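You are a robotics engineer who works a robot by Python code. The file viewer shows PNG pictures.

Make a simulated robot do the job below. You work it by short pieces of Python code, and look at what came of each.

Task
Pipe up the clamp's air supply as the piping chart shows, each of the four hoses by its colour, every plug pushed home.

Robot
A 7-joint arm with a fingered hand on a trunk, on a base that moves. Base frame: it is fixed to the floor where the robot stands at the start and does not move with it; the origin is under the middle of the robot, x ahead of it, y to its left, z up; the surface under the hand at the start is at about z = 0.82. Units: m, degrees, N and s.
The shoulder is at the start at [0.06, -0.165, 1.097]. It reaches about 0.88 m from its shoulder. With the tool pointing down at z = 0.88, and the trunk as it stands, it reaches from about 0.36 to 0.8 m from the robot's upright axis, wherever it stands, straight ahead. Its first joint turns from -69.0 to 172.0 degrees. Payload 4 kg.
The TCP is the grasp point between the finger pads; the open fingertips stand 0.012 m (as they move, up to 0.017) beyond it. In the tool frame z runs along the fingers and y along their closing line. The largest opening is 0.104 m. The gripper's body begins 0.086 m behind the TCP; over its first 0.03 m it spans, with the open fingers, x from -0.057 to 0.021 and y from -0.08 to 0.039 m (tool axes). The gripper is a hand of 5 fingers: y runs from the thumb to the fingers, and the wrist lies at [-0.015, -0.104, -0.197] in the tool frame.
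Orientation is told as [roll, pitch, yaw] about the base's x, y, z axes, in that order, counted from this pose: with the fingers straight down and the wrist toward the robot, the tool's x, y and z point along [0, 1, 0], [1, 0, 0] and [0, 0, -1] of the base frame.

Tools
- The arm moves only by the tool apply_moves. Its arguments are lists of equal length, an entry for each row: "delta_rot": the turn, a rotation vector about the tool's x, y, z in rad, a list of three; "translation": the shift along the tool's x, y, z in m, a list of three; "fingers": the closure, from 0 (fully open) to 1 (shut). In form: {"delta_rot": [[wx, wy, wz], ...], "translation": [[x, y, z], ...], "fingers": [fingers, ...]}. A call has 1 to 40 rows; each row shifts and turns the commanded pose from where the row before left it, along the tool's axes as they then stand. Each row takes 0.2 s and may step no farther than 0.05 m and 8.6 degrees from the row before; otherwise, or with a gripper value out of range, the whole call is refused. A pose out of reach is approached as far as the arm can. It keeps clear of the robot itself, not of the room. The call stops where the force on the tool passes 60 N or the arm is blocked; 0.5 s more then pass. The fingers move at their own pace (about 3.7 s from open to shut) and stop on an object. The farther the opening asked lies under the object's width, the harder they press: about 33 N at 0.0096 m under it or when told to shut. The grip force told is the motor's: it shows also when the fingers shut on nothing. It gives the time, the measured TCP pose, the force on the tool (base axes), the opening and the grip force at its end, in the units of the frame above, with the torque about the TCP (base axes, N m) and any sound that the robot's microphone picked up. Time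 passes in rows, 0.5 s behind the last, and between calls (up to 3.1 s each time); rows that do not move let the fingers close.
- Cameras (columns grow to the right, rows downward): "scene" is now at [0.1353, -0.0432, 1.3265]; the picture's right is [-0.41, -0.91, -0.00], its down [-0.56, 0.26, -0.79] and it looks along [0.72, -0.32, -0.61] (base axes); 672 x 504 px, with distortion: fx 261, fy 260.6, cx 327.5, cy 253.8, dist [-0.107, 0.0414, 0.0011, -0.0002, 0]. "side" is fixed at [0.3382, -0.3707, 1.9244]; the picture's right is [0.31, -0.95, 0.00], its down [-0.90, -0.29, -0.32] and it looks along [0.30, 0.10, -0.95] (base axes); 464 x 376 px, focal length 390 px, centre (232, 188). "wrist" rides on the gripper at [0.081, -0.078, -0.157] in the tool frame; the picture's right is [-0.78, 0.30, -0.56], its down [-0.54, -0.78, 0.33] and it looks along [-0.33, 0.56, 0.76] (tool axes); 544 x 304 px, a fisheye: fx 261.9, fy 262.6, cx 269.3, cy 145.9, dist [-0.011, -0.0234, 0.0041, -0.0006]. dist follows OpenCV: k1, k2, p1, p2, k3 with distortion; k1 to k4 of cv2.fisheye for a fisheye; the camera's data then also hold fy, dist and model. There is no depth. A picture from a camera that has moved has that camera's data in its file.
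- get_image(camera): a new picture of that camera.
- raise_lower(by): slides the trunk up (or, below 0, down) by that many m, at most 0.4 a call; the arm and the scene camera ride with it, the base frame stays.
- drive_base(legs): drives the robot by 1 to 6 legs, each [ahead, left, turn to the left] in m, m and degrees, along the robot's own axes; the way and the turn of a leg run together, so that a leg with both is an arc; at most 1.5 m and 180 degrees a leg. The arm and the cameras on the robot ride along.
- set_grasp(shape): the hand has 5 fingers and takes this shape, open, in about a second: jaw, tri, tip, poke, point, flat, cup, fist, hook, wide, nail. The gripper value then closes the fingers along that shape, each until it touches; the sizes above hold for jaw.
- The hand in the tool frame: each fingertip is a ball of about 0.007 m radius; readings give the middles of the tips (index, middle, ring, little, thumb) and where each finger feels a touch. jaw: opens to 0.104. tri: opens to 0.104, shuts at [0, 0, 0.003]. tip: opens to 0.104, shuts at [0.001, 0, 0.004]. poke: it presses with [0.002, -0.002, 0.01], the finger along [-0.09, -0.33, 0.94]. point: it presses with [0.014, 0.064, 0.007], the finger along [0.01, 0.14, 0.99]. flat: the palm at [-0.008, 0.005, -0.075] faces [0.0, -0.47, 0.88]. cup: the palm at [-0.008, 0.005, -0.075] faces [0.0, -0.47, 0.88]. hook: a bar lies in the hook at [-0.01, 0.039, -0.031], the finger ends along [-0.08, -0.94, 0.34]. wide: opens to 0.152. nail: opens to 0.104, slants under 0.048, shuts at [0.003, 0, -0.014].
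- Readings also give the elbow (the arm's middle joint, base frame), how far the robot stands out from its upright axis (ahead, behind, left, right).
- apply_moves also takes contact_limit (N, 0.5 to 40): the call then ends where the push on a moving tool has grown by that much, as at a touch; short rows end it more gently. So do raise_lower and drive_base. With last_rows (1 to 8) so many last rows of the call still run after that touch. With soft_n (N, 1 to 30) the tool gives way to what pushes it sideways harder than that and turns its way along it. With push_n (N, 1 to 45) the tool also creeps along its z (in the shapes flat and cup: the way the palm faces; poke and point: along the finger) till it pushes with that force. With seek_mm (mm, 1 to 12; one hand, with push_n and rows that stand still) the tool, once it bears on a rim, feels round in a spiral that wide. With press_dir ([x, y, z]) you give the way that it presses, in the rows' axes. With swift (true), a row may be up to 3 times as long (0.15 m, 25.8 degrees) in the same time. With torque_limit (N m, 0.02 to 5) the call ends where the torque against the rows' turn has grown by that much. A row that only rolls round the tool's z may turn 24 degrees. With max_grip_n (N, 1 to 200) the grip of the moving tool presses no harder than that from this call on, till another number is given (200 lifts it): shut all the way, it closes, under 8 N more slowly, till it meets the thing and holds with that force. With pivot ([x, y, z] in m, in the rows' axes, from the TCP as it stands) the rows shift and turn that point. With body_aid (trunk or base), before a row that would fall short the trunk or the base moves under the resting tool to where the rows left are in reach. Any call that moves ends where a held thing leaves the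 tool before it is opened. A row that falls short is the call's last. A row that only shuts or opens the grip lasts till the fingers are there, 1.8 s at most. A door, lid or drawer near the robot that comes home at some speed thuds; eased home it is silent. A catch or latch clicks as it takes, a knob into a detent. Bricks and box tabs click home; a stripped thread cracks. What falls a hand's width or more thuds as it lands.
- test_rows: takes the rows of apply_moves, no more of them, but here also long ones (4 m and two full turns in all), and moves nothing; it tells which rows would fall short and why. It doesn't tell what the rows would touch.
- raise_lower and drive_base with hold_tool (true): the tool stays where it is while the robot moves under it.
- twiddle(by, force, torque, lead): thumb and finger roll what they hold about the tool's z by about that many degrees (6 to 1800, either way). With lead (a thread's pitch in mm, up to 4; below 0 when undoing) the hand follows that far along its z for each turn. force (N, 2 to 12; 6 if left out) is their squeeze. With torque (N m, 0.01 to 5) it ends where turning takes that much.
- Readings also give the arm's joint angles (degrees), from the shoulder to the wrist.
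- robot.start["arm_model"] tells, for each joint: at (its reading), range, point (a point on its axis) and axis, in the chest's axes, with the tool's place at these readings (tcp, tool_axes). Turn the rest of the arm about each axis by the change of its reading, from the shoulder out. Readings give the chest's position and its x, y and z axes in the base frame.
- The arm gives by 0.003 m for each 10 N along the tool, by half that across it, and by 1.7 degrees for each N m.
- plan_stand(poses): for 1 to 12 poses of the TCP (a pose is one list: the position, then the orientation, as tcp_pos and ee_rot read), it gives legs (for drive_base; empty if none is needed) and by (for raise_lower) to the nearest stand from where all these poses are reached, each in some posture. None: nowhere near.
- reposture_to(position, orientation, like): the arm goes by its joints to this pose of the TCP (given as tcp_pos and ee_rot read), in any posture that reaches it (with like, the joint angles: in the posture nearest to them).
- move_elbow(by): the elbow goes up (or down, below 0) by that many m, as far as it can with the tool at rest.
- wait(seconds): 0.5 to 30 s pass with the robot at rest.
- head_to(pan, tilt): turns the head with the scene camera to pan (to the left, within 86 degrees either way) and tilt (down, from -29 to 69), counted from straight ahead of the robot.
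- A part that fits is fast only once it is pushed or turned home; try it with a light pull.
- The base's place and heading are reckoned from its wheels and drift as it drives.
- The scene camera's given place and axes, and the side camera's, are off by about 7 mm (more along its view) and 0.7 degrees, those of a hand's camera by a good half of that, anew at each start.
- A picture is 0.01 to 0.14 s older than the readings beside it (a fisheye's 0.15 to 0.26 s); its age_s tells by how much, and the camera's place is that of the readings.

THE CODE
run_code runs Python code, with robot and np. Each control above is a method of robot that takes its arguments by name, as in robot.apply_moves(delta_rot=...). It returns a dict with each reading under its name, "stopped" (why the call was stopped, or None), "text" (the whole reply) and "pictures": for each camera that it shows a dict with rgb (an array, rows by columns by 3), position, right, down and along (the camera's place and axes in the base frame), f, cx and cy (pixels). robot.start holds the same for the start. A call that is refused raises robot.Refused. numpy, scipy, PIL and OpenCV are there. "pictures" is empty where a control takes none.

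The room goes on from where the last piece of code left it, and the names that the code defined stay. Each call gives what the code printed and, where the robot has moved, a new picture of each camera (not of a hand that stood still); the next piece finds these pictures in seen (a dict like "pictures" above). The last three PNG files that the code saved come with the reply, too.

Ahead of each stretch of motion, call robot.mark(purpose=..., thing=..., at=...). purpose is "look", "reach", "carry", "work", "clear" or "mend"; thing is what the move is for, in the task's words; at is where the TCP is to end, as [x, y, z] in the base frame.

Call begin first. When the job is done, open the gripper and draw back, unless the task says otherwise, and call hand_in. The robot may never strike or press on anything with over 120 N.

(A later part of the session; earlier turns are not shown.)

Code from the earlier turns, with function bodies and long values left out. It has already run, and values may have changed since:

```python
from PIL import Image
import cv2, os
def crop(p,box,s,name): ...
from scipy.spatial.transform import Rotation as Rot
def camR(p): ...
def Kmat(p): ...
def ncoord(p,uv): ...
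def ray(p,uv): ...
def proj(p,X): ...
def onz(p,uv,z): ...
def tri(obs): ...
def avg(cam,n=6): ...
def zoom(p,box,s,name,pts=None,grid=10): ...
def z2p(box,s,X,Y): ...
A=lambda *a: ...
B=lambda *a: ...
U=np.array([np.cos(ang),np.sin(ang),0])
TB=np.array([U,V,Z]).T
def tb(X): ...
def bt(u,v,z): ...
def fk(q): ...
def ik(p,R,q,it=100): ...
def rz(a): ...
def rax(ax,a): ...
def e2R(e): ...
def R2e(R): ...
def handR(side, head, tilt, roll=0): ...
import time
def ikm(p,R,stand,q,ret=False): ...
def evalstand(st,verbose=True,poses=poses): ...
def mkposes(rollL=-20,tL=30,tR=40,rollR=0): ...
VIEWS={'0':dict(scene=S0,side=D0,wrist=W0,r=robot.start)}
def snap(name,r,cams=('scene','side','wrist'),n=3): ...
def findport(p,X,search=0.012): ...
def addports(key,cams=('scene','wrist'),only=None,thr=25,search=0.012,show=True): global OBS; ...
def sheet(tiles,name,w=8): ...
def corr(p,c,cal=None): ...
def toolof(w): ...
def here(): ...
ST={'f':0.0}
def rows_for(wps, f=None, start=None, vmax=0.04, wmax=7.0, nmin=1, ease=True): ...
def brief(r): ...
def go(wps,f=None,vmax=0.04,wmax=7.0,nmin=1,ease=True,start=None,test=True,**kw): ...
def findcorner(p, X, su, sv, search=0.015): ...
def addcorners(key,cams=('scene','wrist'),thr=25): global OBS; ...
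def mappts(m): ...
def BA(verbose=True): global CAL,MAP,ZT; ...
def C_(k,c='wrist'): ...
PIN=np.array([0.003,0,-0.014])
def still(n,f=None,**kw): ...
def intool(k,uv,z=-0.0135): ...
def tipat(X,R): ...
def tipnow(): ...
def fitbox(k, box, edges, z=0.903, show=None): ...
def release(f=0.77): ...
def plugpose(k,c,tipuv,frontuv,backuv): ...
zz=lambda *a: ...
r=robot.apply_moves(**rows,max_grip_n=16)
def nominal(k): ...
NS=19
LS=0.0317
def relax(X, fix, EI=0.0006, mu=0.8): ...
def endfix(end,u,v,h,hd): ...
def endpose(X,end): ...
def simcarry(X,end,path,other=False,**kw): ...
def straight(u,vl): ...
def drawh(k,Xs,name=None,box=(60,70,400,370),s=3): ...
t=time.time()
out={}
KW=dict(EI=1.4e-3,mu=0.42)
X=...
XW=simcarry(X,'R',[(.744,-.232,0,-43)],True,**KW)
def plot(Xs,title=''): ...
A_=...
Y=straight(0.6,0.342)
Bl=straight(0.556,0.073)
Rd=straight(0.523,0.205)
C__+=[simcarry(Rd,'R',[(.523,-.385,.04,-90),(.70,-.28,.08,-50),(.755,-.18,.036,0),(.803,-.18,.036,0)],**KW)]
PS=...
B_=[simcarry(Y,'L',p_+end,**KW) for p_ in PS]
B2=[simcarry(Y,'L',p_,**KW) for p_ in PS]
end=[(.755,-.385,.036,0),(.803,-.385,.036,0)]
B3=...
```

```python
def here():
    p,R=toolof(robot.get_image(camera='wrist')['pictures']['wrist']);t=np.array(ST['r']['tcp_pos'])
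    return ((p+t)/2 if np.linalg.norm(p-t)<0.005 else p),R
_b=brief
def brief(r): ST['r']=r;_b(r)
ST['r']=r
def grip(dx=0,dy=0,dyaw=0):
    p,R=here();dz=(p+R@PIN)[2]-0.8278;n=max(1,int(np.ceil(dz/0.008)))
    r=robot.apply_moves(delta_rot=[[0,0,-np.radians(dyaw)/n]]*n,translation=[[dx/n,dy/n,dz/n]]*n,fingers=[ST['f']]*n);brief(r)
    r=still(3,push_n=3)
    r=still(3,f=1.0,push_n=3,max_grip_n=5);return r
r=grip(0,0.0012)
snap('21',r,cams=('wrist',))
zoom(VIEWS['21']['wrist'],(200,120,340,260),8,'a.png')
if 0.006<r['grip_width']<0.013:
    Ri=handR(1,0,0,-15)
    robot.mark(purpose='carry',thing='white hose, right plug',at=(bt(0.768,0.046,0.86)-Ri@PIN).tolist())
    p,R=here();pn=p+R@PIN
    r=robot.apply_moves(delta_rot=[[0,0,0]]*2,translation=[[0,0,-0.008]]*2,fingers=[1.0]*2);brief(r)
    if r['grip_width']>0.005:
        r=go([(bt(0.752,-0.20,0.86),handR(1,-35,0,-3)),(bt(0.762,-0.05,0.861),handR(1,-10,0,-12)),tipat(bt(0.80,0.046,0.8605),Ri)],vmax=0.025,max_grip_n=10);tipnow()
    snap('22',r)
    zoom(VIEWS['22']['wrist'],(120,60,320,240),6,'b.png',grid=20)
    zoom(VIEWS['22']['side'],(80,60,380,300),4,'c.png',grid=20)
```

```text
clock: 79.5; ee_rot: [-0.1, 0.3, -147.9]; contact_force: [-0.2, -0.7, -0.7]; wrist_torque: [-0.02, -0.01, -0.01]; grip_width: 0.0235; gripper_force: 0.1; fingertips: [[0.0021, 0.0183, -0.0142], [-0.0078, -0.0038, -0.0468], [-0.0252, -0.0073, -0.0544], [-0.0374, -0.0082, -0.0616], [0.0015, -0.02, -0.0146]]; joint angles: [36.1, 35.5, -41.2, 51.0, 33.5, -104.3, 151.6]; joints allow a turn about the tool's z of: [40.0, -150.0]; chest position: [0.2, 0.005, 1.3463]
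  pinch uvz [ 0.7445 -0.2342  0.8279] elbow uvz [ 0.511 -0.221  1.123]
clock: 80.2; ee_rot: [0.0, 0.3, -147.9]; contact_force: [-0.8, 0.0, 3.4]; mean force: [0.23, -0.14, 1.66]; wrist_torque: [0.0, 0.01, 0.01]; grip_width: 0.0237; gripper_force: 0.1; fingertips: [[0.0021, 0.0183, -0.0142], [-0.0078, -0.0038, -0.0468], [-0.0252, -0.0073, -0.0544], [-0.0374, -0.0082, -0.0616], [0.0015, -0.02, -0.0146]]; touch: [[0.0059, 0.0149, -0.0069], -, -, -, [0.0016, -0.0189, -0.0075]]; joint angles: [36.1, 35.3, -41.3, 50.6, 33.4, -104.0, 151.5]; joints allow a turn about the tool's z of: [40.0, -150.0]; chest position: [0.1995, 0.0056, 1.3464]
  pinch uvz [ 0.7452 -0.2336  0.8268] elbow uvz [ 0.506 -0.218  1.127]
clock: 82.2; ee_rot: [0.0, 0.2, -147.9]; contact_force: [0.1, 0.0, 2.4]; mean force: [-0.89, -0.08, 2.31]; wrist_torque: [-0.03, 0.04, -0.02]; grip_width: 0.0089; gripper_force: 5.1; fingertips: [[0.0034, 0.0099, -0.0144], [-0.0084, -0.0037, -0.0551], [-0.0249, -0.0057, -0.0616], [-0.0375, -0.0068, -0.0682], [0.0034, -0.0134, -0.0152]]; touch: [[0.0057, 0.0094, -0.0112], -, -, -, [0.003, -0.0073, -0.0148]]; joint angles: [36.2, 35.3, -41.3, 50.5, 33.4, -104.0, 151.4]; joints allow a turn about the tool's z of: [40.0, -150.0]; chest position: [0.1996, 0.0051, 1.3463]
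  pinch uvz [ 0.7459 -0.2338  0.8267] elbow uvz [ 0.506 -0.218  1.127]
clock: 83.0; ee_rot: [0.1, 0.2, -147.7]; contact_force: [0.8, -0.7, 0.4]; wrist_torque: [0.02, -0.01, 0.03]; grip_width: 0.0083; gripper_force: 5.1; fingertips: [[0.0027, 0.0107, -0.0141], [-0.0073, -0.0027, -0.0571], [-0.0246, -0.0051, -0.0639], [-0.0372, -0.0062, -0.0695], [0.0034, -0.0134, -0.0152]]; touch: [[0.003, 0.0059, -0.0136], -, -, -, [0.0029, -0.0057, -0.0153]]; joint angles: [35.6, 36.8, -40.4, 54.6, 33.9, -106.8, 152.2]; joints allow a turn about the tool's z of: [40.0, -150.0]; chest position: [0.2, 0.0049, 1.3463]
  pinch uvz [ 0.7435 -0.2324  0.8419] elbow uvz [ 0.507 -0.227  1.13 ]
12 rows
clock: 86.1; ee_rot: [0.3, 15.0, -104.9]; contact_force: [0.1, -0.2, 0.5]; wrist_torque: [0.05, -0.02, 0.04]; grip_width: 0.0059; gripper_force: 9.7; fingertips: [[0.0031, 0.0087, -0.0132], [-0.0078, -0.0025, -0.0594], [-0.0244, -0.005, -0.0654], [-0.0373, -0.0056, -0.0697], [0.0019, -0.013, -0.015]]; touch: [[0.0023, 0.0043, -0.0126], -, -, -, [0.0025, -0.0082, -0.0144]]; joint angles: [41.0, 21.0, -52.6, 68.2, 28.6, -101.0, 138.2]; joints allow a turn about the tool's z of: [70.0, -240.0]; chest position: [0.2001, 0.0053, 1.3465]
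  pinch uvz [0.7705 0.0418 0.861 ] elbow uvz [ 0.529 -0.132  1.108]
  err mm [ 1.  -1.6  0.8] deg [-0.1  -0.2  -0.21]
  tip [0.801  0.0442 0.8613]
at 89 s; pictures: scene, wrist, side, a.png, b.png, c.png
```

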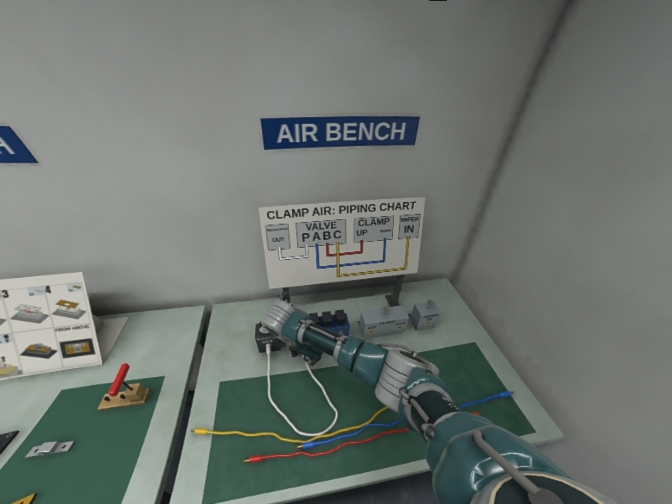

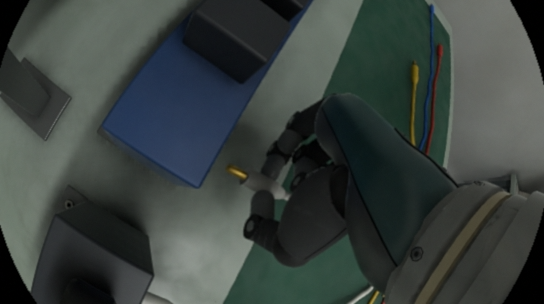

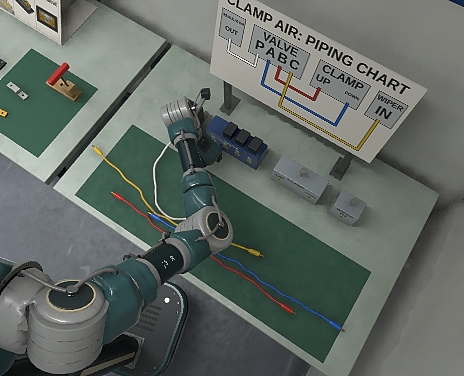

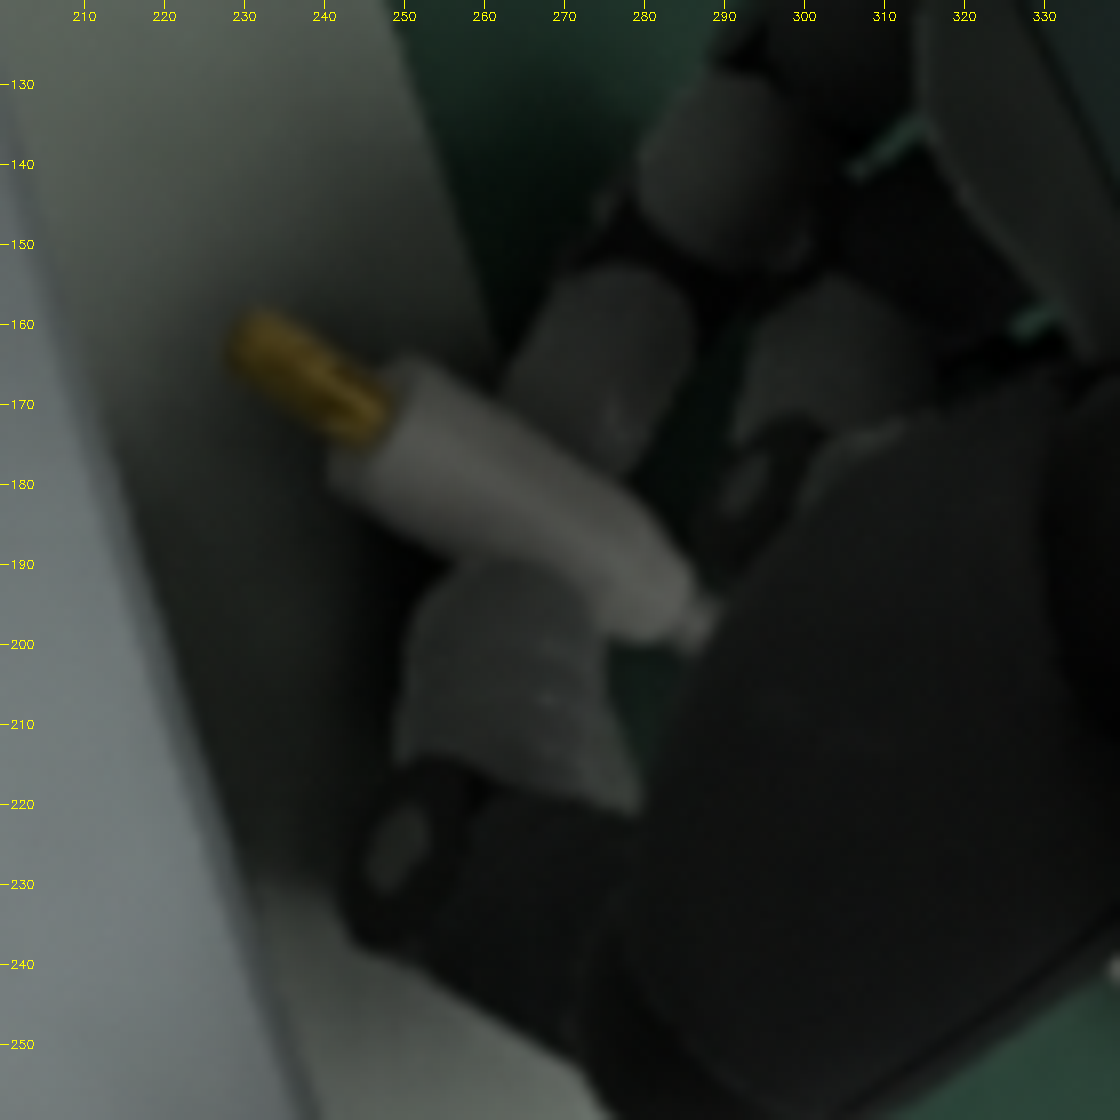

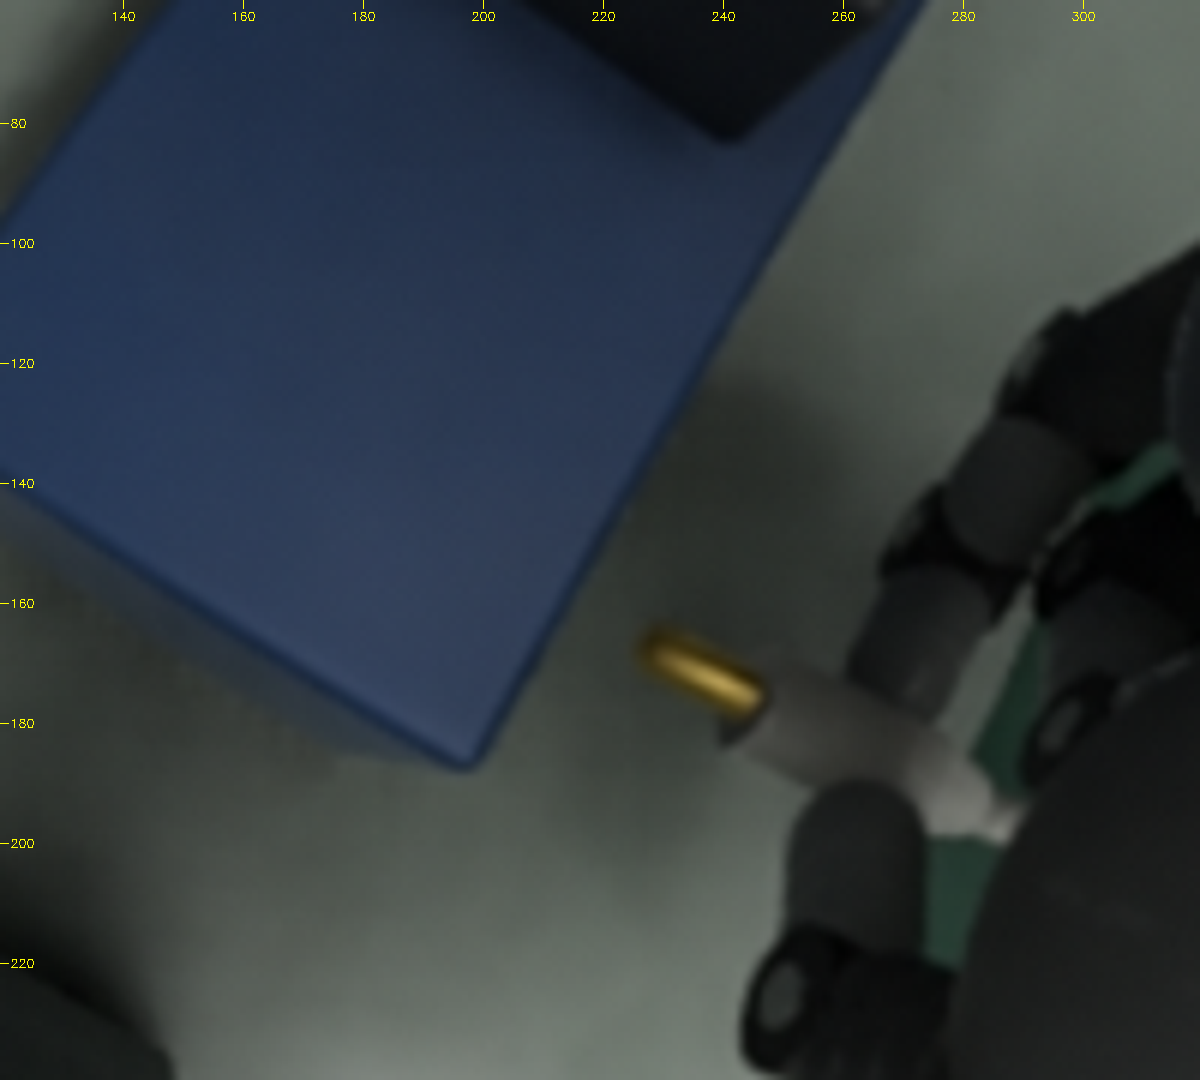

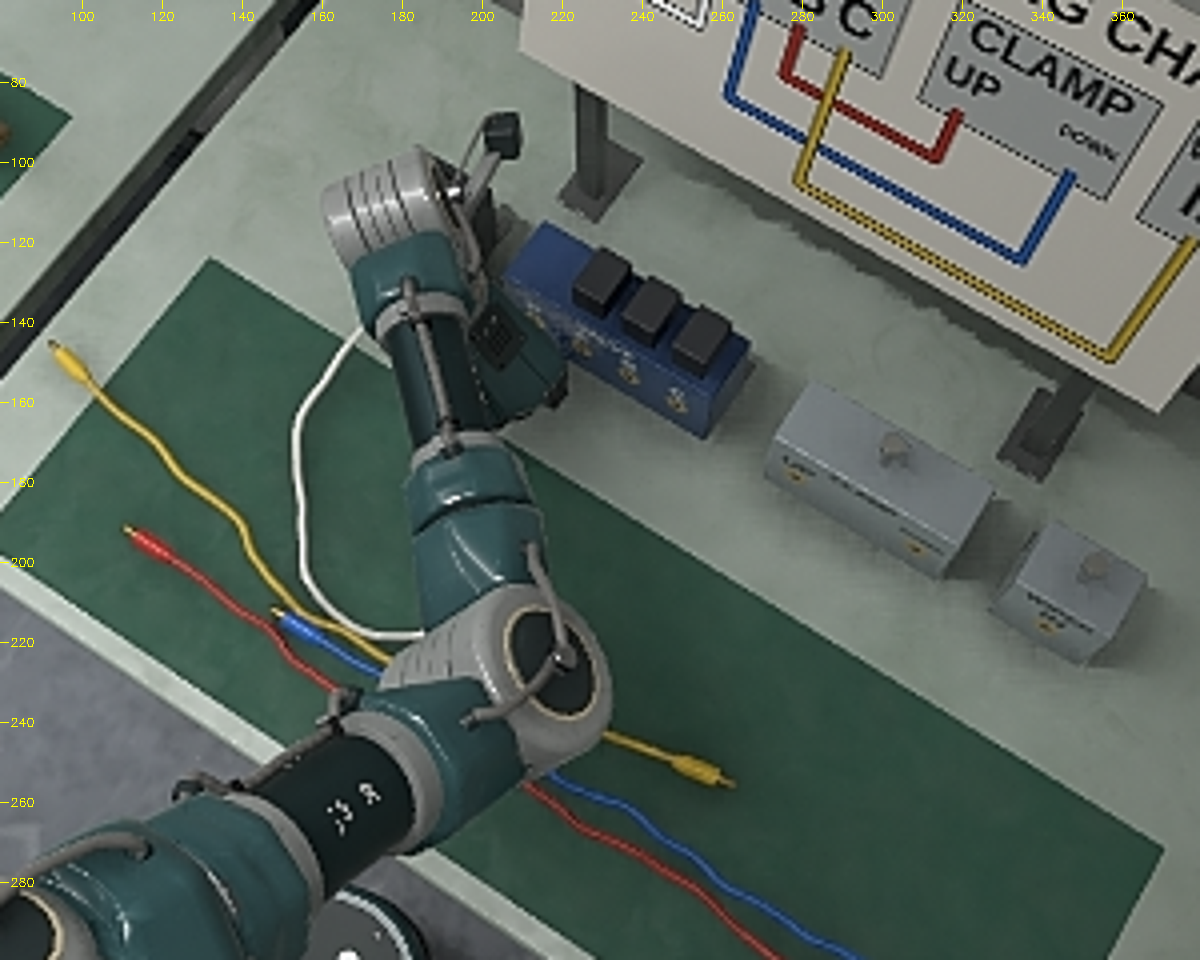

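```python
AX0=np.array([0.003,-0.002,-0.0136])
def plugin(k,uv,L,rootuv=None):
    # uv: centre of the stem's rounded end, L: its distance from the pinch
    p,R=toolof(VIEWS[k]['wrist']);o,d=ray(C_(k),uv);o=R.T@(o-p);d=R.T@d
    b=(o-AX0)@d;t=-b-np.sqrt(max(0,b*b-((o-AX0)@(o-AX0)-L*L)));X=o+t*d;a=(X-AX0)/np.linalg.norm(X-AX0)
    print('tip centre',X,'yaw',np.degrees(np.arctan2(a[1],a[0])).round(1),'pitch(+down)',np.degrees(np.arcsin(a[2])).round(1),'| level:',intool(k,uv,-0.0136),intool(k,rootuv,-0.0136) if rootuv else '')
    return X,a
t0=intool('21',z2p((200,120),8,262,344),-0.0136);print(t0,intool('21',z2p((200,120),8,372,420),-0.0136))
L=t0[0]-0.003
X,a=plugin('22',z2p((120,60),6,661,650),L,z2p((120,60),6,752,700))
print(tb(onz(C_('22'),z2p((120,60),6,472,780),0.903)),tb(onz(C_('22'),z2p((120,60),6,352,760),ZT)),tb(onz(C_('22'),(100,125),0.903)))
p,R=toolof(VIEWS['22']['wrist']);print(tb(p+R@X))
# valve corners relative to the ports in earlier views
print(tb(tri([(C_('3'),z2p((400,100),9,395,432)),(C_('22'),z2p((120,60),6,472,780))])[0]))
t=[]
for k in ['4','5','6']:t+=addports(k,['wrist'],only=['P','A','B','C'],search=0.006,thr=30)
sheet(t,'a.png',4)
```

```text
[ 0.0318 -0.0006 -0.0136] [ 0.0205 -0.0012 -0.0136]
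tip centre [ 0.0317 -0.0045 -0.0128] yaw -5.1 pitch(+down) 1.5 | level: [ 0.0319 -0.0049 -0.0136] [ 0.0201 -0.0042 -0.0136]
[0.8183 0.0723 0.903 ] [0.8171 0.0723 0.8202] [0.8726 0.0721 0.903 ]
[0.7989 0.0472 0.8613]
[0.8191 0.073  0.9043]
at 89 s; pictures: a.png
```

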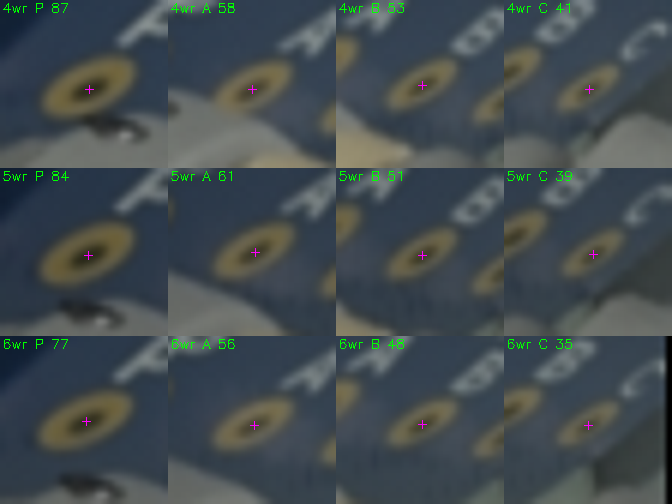

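```python
BA(False)
def alignR(R,a):
    w=R@a;ax=np.cross(w,U);return Rot.from_rotvec(ax/np.linalg.norm(ax)*np.arcsin(np.linalg.norm(ax))).as_matrix()@R
X=(X+intool('22',z2p((120,60),6,661,650),-0.0136))/2;a=(X-AX0)/np.linalg.norm(X-AX0)
TIP=X+0.0028*a;Ri=alignR(handR(1,0,0,-15),a)
robot.mark(purpose='work',thing='white plug into valve P',at=(bt(0.833,0.046,0.8603)-Ri@TIP).tolist())
r=go([tipat(bt(0.8155,0.0462,0.8603),Ri)],vmax=0.006,wmax=2,max_grip_n=16);t=tipnow()
r=still(6,push_n=7,soft_n=1.5,press_dir=a.tolist());tipnow()
snap('23',r)
zoom(VIEWS['23']['wrist'],(120,60,320,240),6,'b.png',grid=20)
```

```text
3 wrist C [-1.28  1.03]
4 wrist P [-0.07  0.93]
6 wrist P [-0.25 -1.47]
6 wrist A [-0.15 -1.53]
6 wrist B [-0.01 -1.59]
6 wrist C [ 0.06 -1.47]
map [-0.0018  0.8179  0.8605  0.1537  0.0468  0.0049 -0.0369 -0.0788 -0.1805 -0.2803 -0.3847  0.7384  0.4596  0.3033 -0.5342  0.8205] 
sd [0.0016 0.0007 0.0009 0.0007 0.0006 0.0006 0.0006 0.0006 0.0007 0.0007 0.0009 0.0007 0.0007 0.0006 0.0009 0.0007] 
 {'scene': array([-0.0003, -0.0045, -0.0018,  0.0025,  0.0067, -0.0087]), 'side': array([-0.0043, -0.0047,  0.002 , -0.0058,  0.0065, -0.0044]), 'wrist': array([ 0.0055,  0.0021, -0.0014, -0.0022, -0.0011, -0.0007])} [0.0009 0.0008 0.0014] rms 0.7739847167142208
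3 rows
clock: 91.3; ee_rot: [-0.5, 15.2, -110.1]; contact_force: [0.6, -0.6, -0.3]; wrist_torque: [0.01, 0.01, 0.01]; grip_width: 0.0058; gripper_force: 16.4; fingertips: [[0.0048, 0.0088, -0.0137], [-0.0078, -0.0025, -0.0594], [-0.0244, -0.005, -0.0654], [-0.0373, -0.0056, -0.0697], [0.0037, -0.013, -0.0149]]; touch: [[0.0035, 0.0051, -0.0134], -, -, -, [0.0037, -0.0077, -0.0141]]; joint angles: [43.0, 18.2, -51.1, 61.8, 28.9, -100.8, 139.6]; joints allow a turn about the tool's z of: [60.0, -230.0]; chest position: [0.2004, 0.0057, 1.3465]
  pinch uvz [0.7838 0.0451 0.8593] elbow uvz [ 0.536 -0.115  1.116]
  err mm [ 0.3  1.  -0.9] deg [ 0.06 -0.05  0.33]
  tip [0.8158 0.0474 0.8595]
clock: 93.5; ee_rot: [-0.6, 15.2, -110.0]; contact_force: [-3.8, 0.0, -0.6]; mean force: [-0.92, -0.22, -0.22]; wrist_torque: [-0.01, -0.02, -0.01]; grip_width: 0.006; gripper_force: 16.7; fingertips: [[0.0037, 0.0092, -0.0135], [-0.0078, -0.0025, -0.0594], [-0.0244, -0.005, -0.0654], [-0.0373, -0.0056, -0.0697], [0.0024, -0.0119, -0.0162]]; touch: [[0.0026, 0.0058, -0.0127], -, -, -, [0.0018, -0.007, -0.0148]]; joint angles: [44.3, 17.2, -51.0, 58.5, 28.7, -99.6, 138.2]; joints allow a turn about the tool's z of: [40.0, -220.0]; chest position: [0.1993, 0.006, 1.3472]
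  pinch uvz [0.7925 0.0452 0.8599] elbow uvz [ 0.542 -0.108  1.12 ]
  tip [0.8246 0.0474 0.86  ]
at 94 s; pictures: scene, wrist, side, b.png
```

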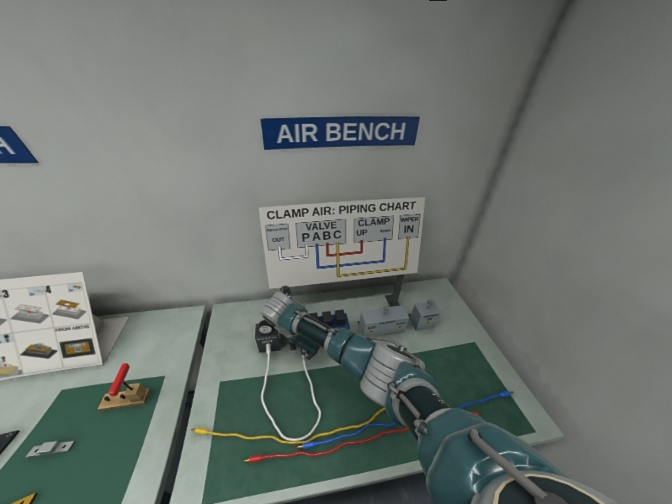

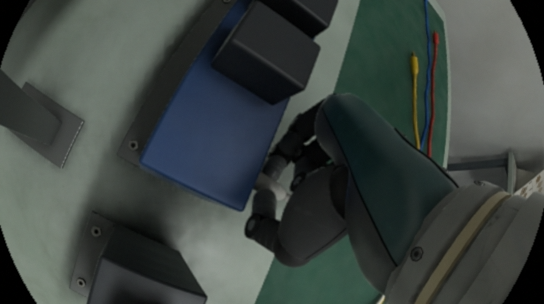

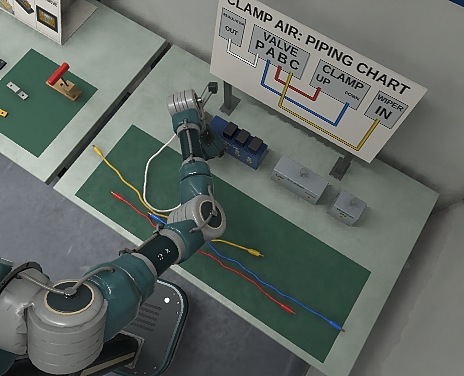

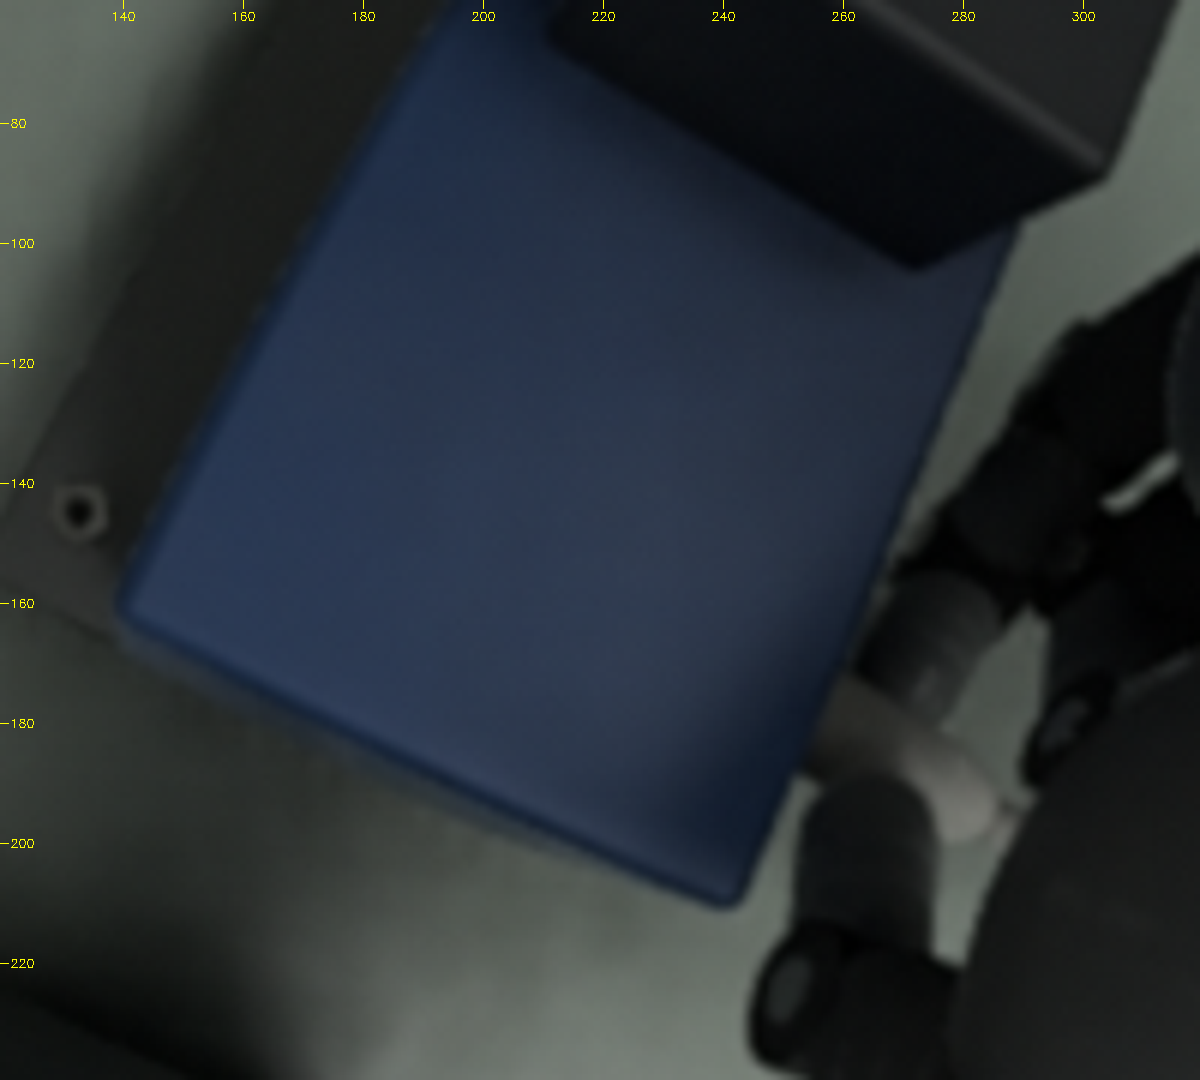

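```python
def home(a,n=10):
    r=still(n,push_n=21,press_dir=a.tolist(),max_grip_n=28);tipnow()
    if 'snap' in r['text'] or 'click' in r['text']:
        r=still(7,push_n=4,press_dir=(-a).tolist(),max_grip_n=16);tipnow();return r,True
    return r,False
r,ok=home(a,8)
snap('24',r)
zoom(VIEWS['24']['wrist'],(160,60,360,240),6,'b.png',grid=20)
```

```text
clock: 95.3; ee_rot: [-0.6, 15.0, -110.3]; contact_force: [-17.4, 2.3, 1.4]; mean force: [-12.19, 1.32, 0.84]; wrist_torque: [0.0, -0.21, -0.19]; grip_width: 0.0052; gripper_force: 27.8; fingertips: [[0.0032, 0.0103, -0.0131], [-0.0078, -0.0025, -0.0594], [-0.0244, -0.005, -0.0654], [-0.0373, -0.0056, -0.0697], [-0.0012, -0.0104, -0.0159]]; touch: [[0.0033, 0.0062, -0.0135], -, -, -, [-0.0009, -0.0066, -0.0137]]; joint angles: [46.0, 15.7, -51.0, 53.6, 28.6, -98.0, 136.5]; joints allow a turn about the tool's z of: [30.0, -130.0]; chest position: [0.1953, 0.0073, 1.3468]
  pinch uvz [0.8018 0.0431 0.8587] elbow uvz [ 0.547 -0.099  1.123]
  tip [0.834  0.0451 0.8587]
at 95 s; pictures: scene, wrist, side, b.png
```

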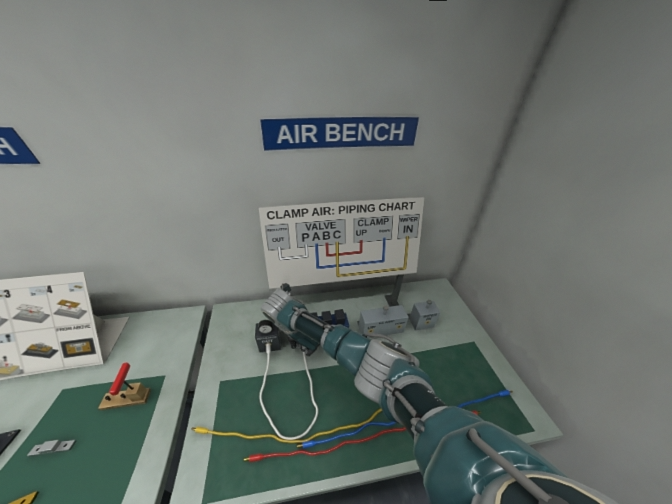

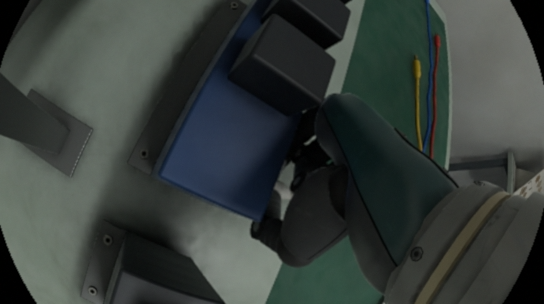

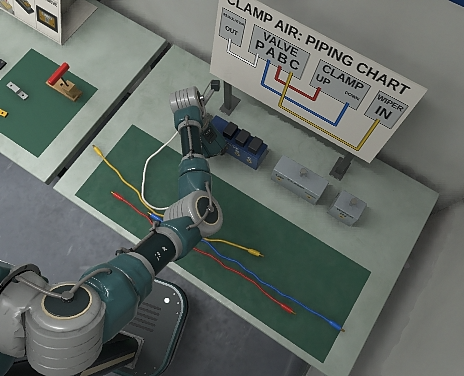

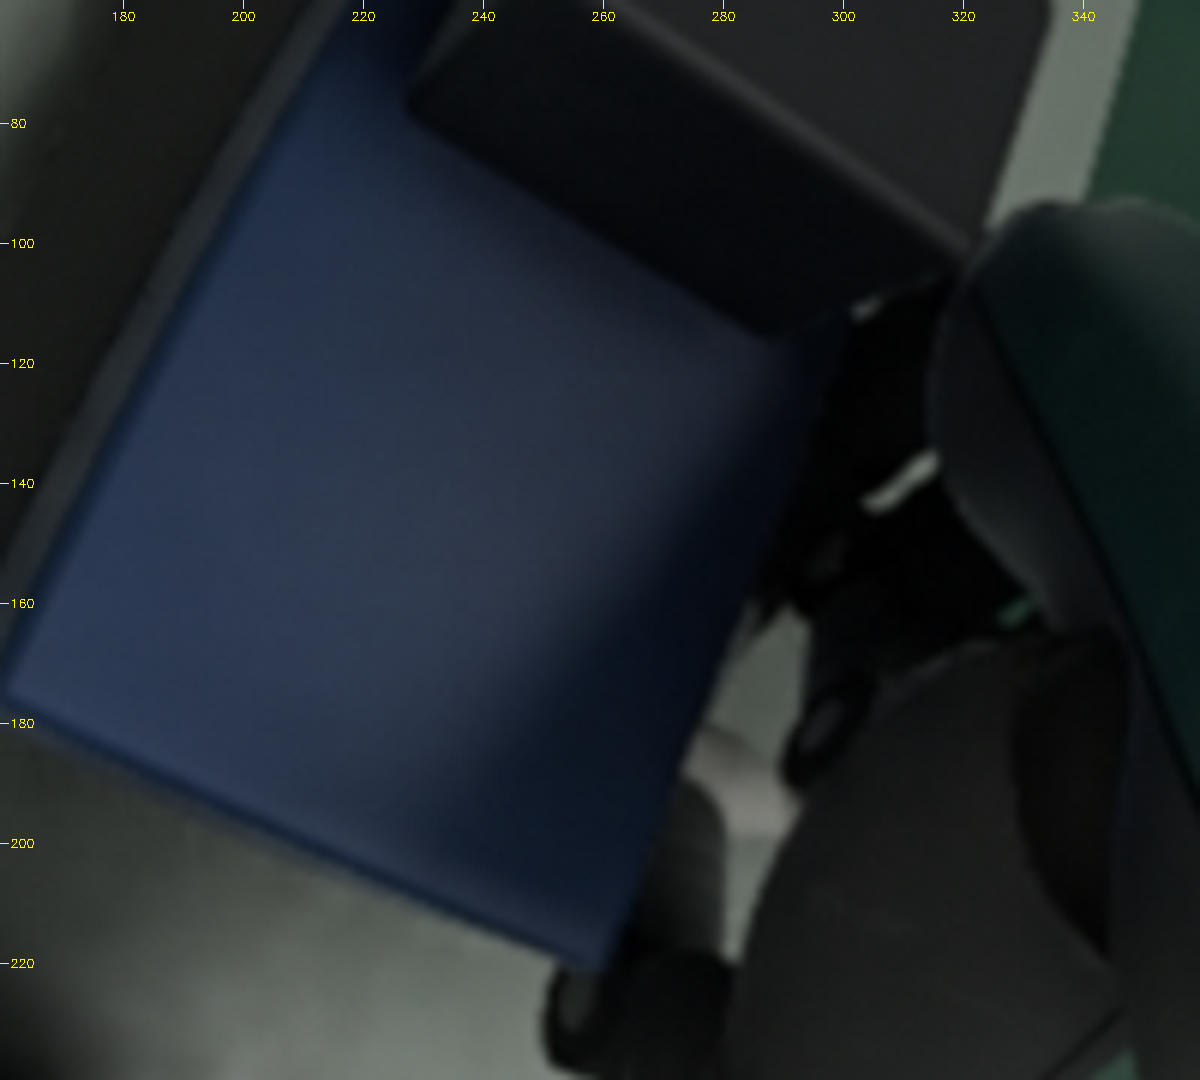

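```python
def home(a,n=10,F=25):
    r=still(n,push_n=F,press_dir=a.tolist(),max_grip_n=33);tipnow()
    if 'snap' in r['text'] or 'click' in r['text']:
        r=still(8,push_n=4,press_dir=(-a).tolist(),max_grip_n=22);tipnow();return r,True
    return r,False
r,ok=home(a,5)
snap('25',r)
zoom(VIEWS['25']['wrist'],(160,60,360,240),6,'b.png',grid=20)
zoom(VIEWS['25']['side'],(70,110,200,250),8,'a.png')
zoom(VIEWS['25']['scene'],(180,390,340,480),8,'c.png')
```

```text
clock: 96.5; ee_rot: [-0.8, 15.0, -110.7]; contact_force: [-20.7, 2.1, 2.6]; mean force: [-17.99, 2.01, 2.25]; wrist_torque: [-0.04, -0.25, -0.22]; grip_width: 0.0044; gripper_force: 33.0; fingertips: [[0.0048, 0.0101, -0.0135], [-0.0078, -0.0025, -0.0594], [-0.0244, -0.005, -0.0654], [-0.0373, -0.0056, -0.0697], [-0.0025, -0.0101, -0.0168]]; touch: [[0.0036, 0.0066, -0.0128], -, -, -, [-0.0041, -0.0053, -0.0142]]; joint angles: [47.2, 14.7, -50.8, 50.6, 28.5, -97.1, 135.6]; joints allow a turn about the tool's z of: [30.0, -130.0]; chest position: [0.1945, 0.0079, 1.3464]; heard: snap
  pinch uvz [0.8079 0.0439 0.8594] elbow uvz [ 0.55  -0.087  1.129]
  tip [0.84   0.0457 0.8594]
clock: 98.3; ee_rot: [-0.4, 15.1, -110.2]; contact_force: [4.7, -2.0, -0.5]; mean force: [0.67, -1.87, 0.52]; wrist_torque: [0.0, 0.05, 0.04]; grip_width: 0.0054; gripper_force: 22.3; fingertips: [[0.0038, 0.0095, -0.013], [-0.0078, -0.0025, -0.0594], [-0.0244, -0.005, -0.0654], [-0.0373, -0.0056, -0.0697], [0.0001, -0.0115, -0.0156]]; touch: [[0.0026, 0.0047, -0.0117], -, -, -, [0.0001, -0.0077, -0.0139]]; joint angles: [45.4, 16.3, -50.3, 55.8, 28.2, -99.0, 137.0]; joints allow a turn about the tool's z of: [40.0, -210.0]; chest position: [0.2007, 0.006, 1.3478]
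  pinch uvz [0.8029 0.0442 0.8612] elbow uvz [ 0.544 -0.101  1.123]
  tip [0.835  0.0463 0.8614]
at 98 s; pictures: scene, wrist, side, b.png, a.png, c.png
```

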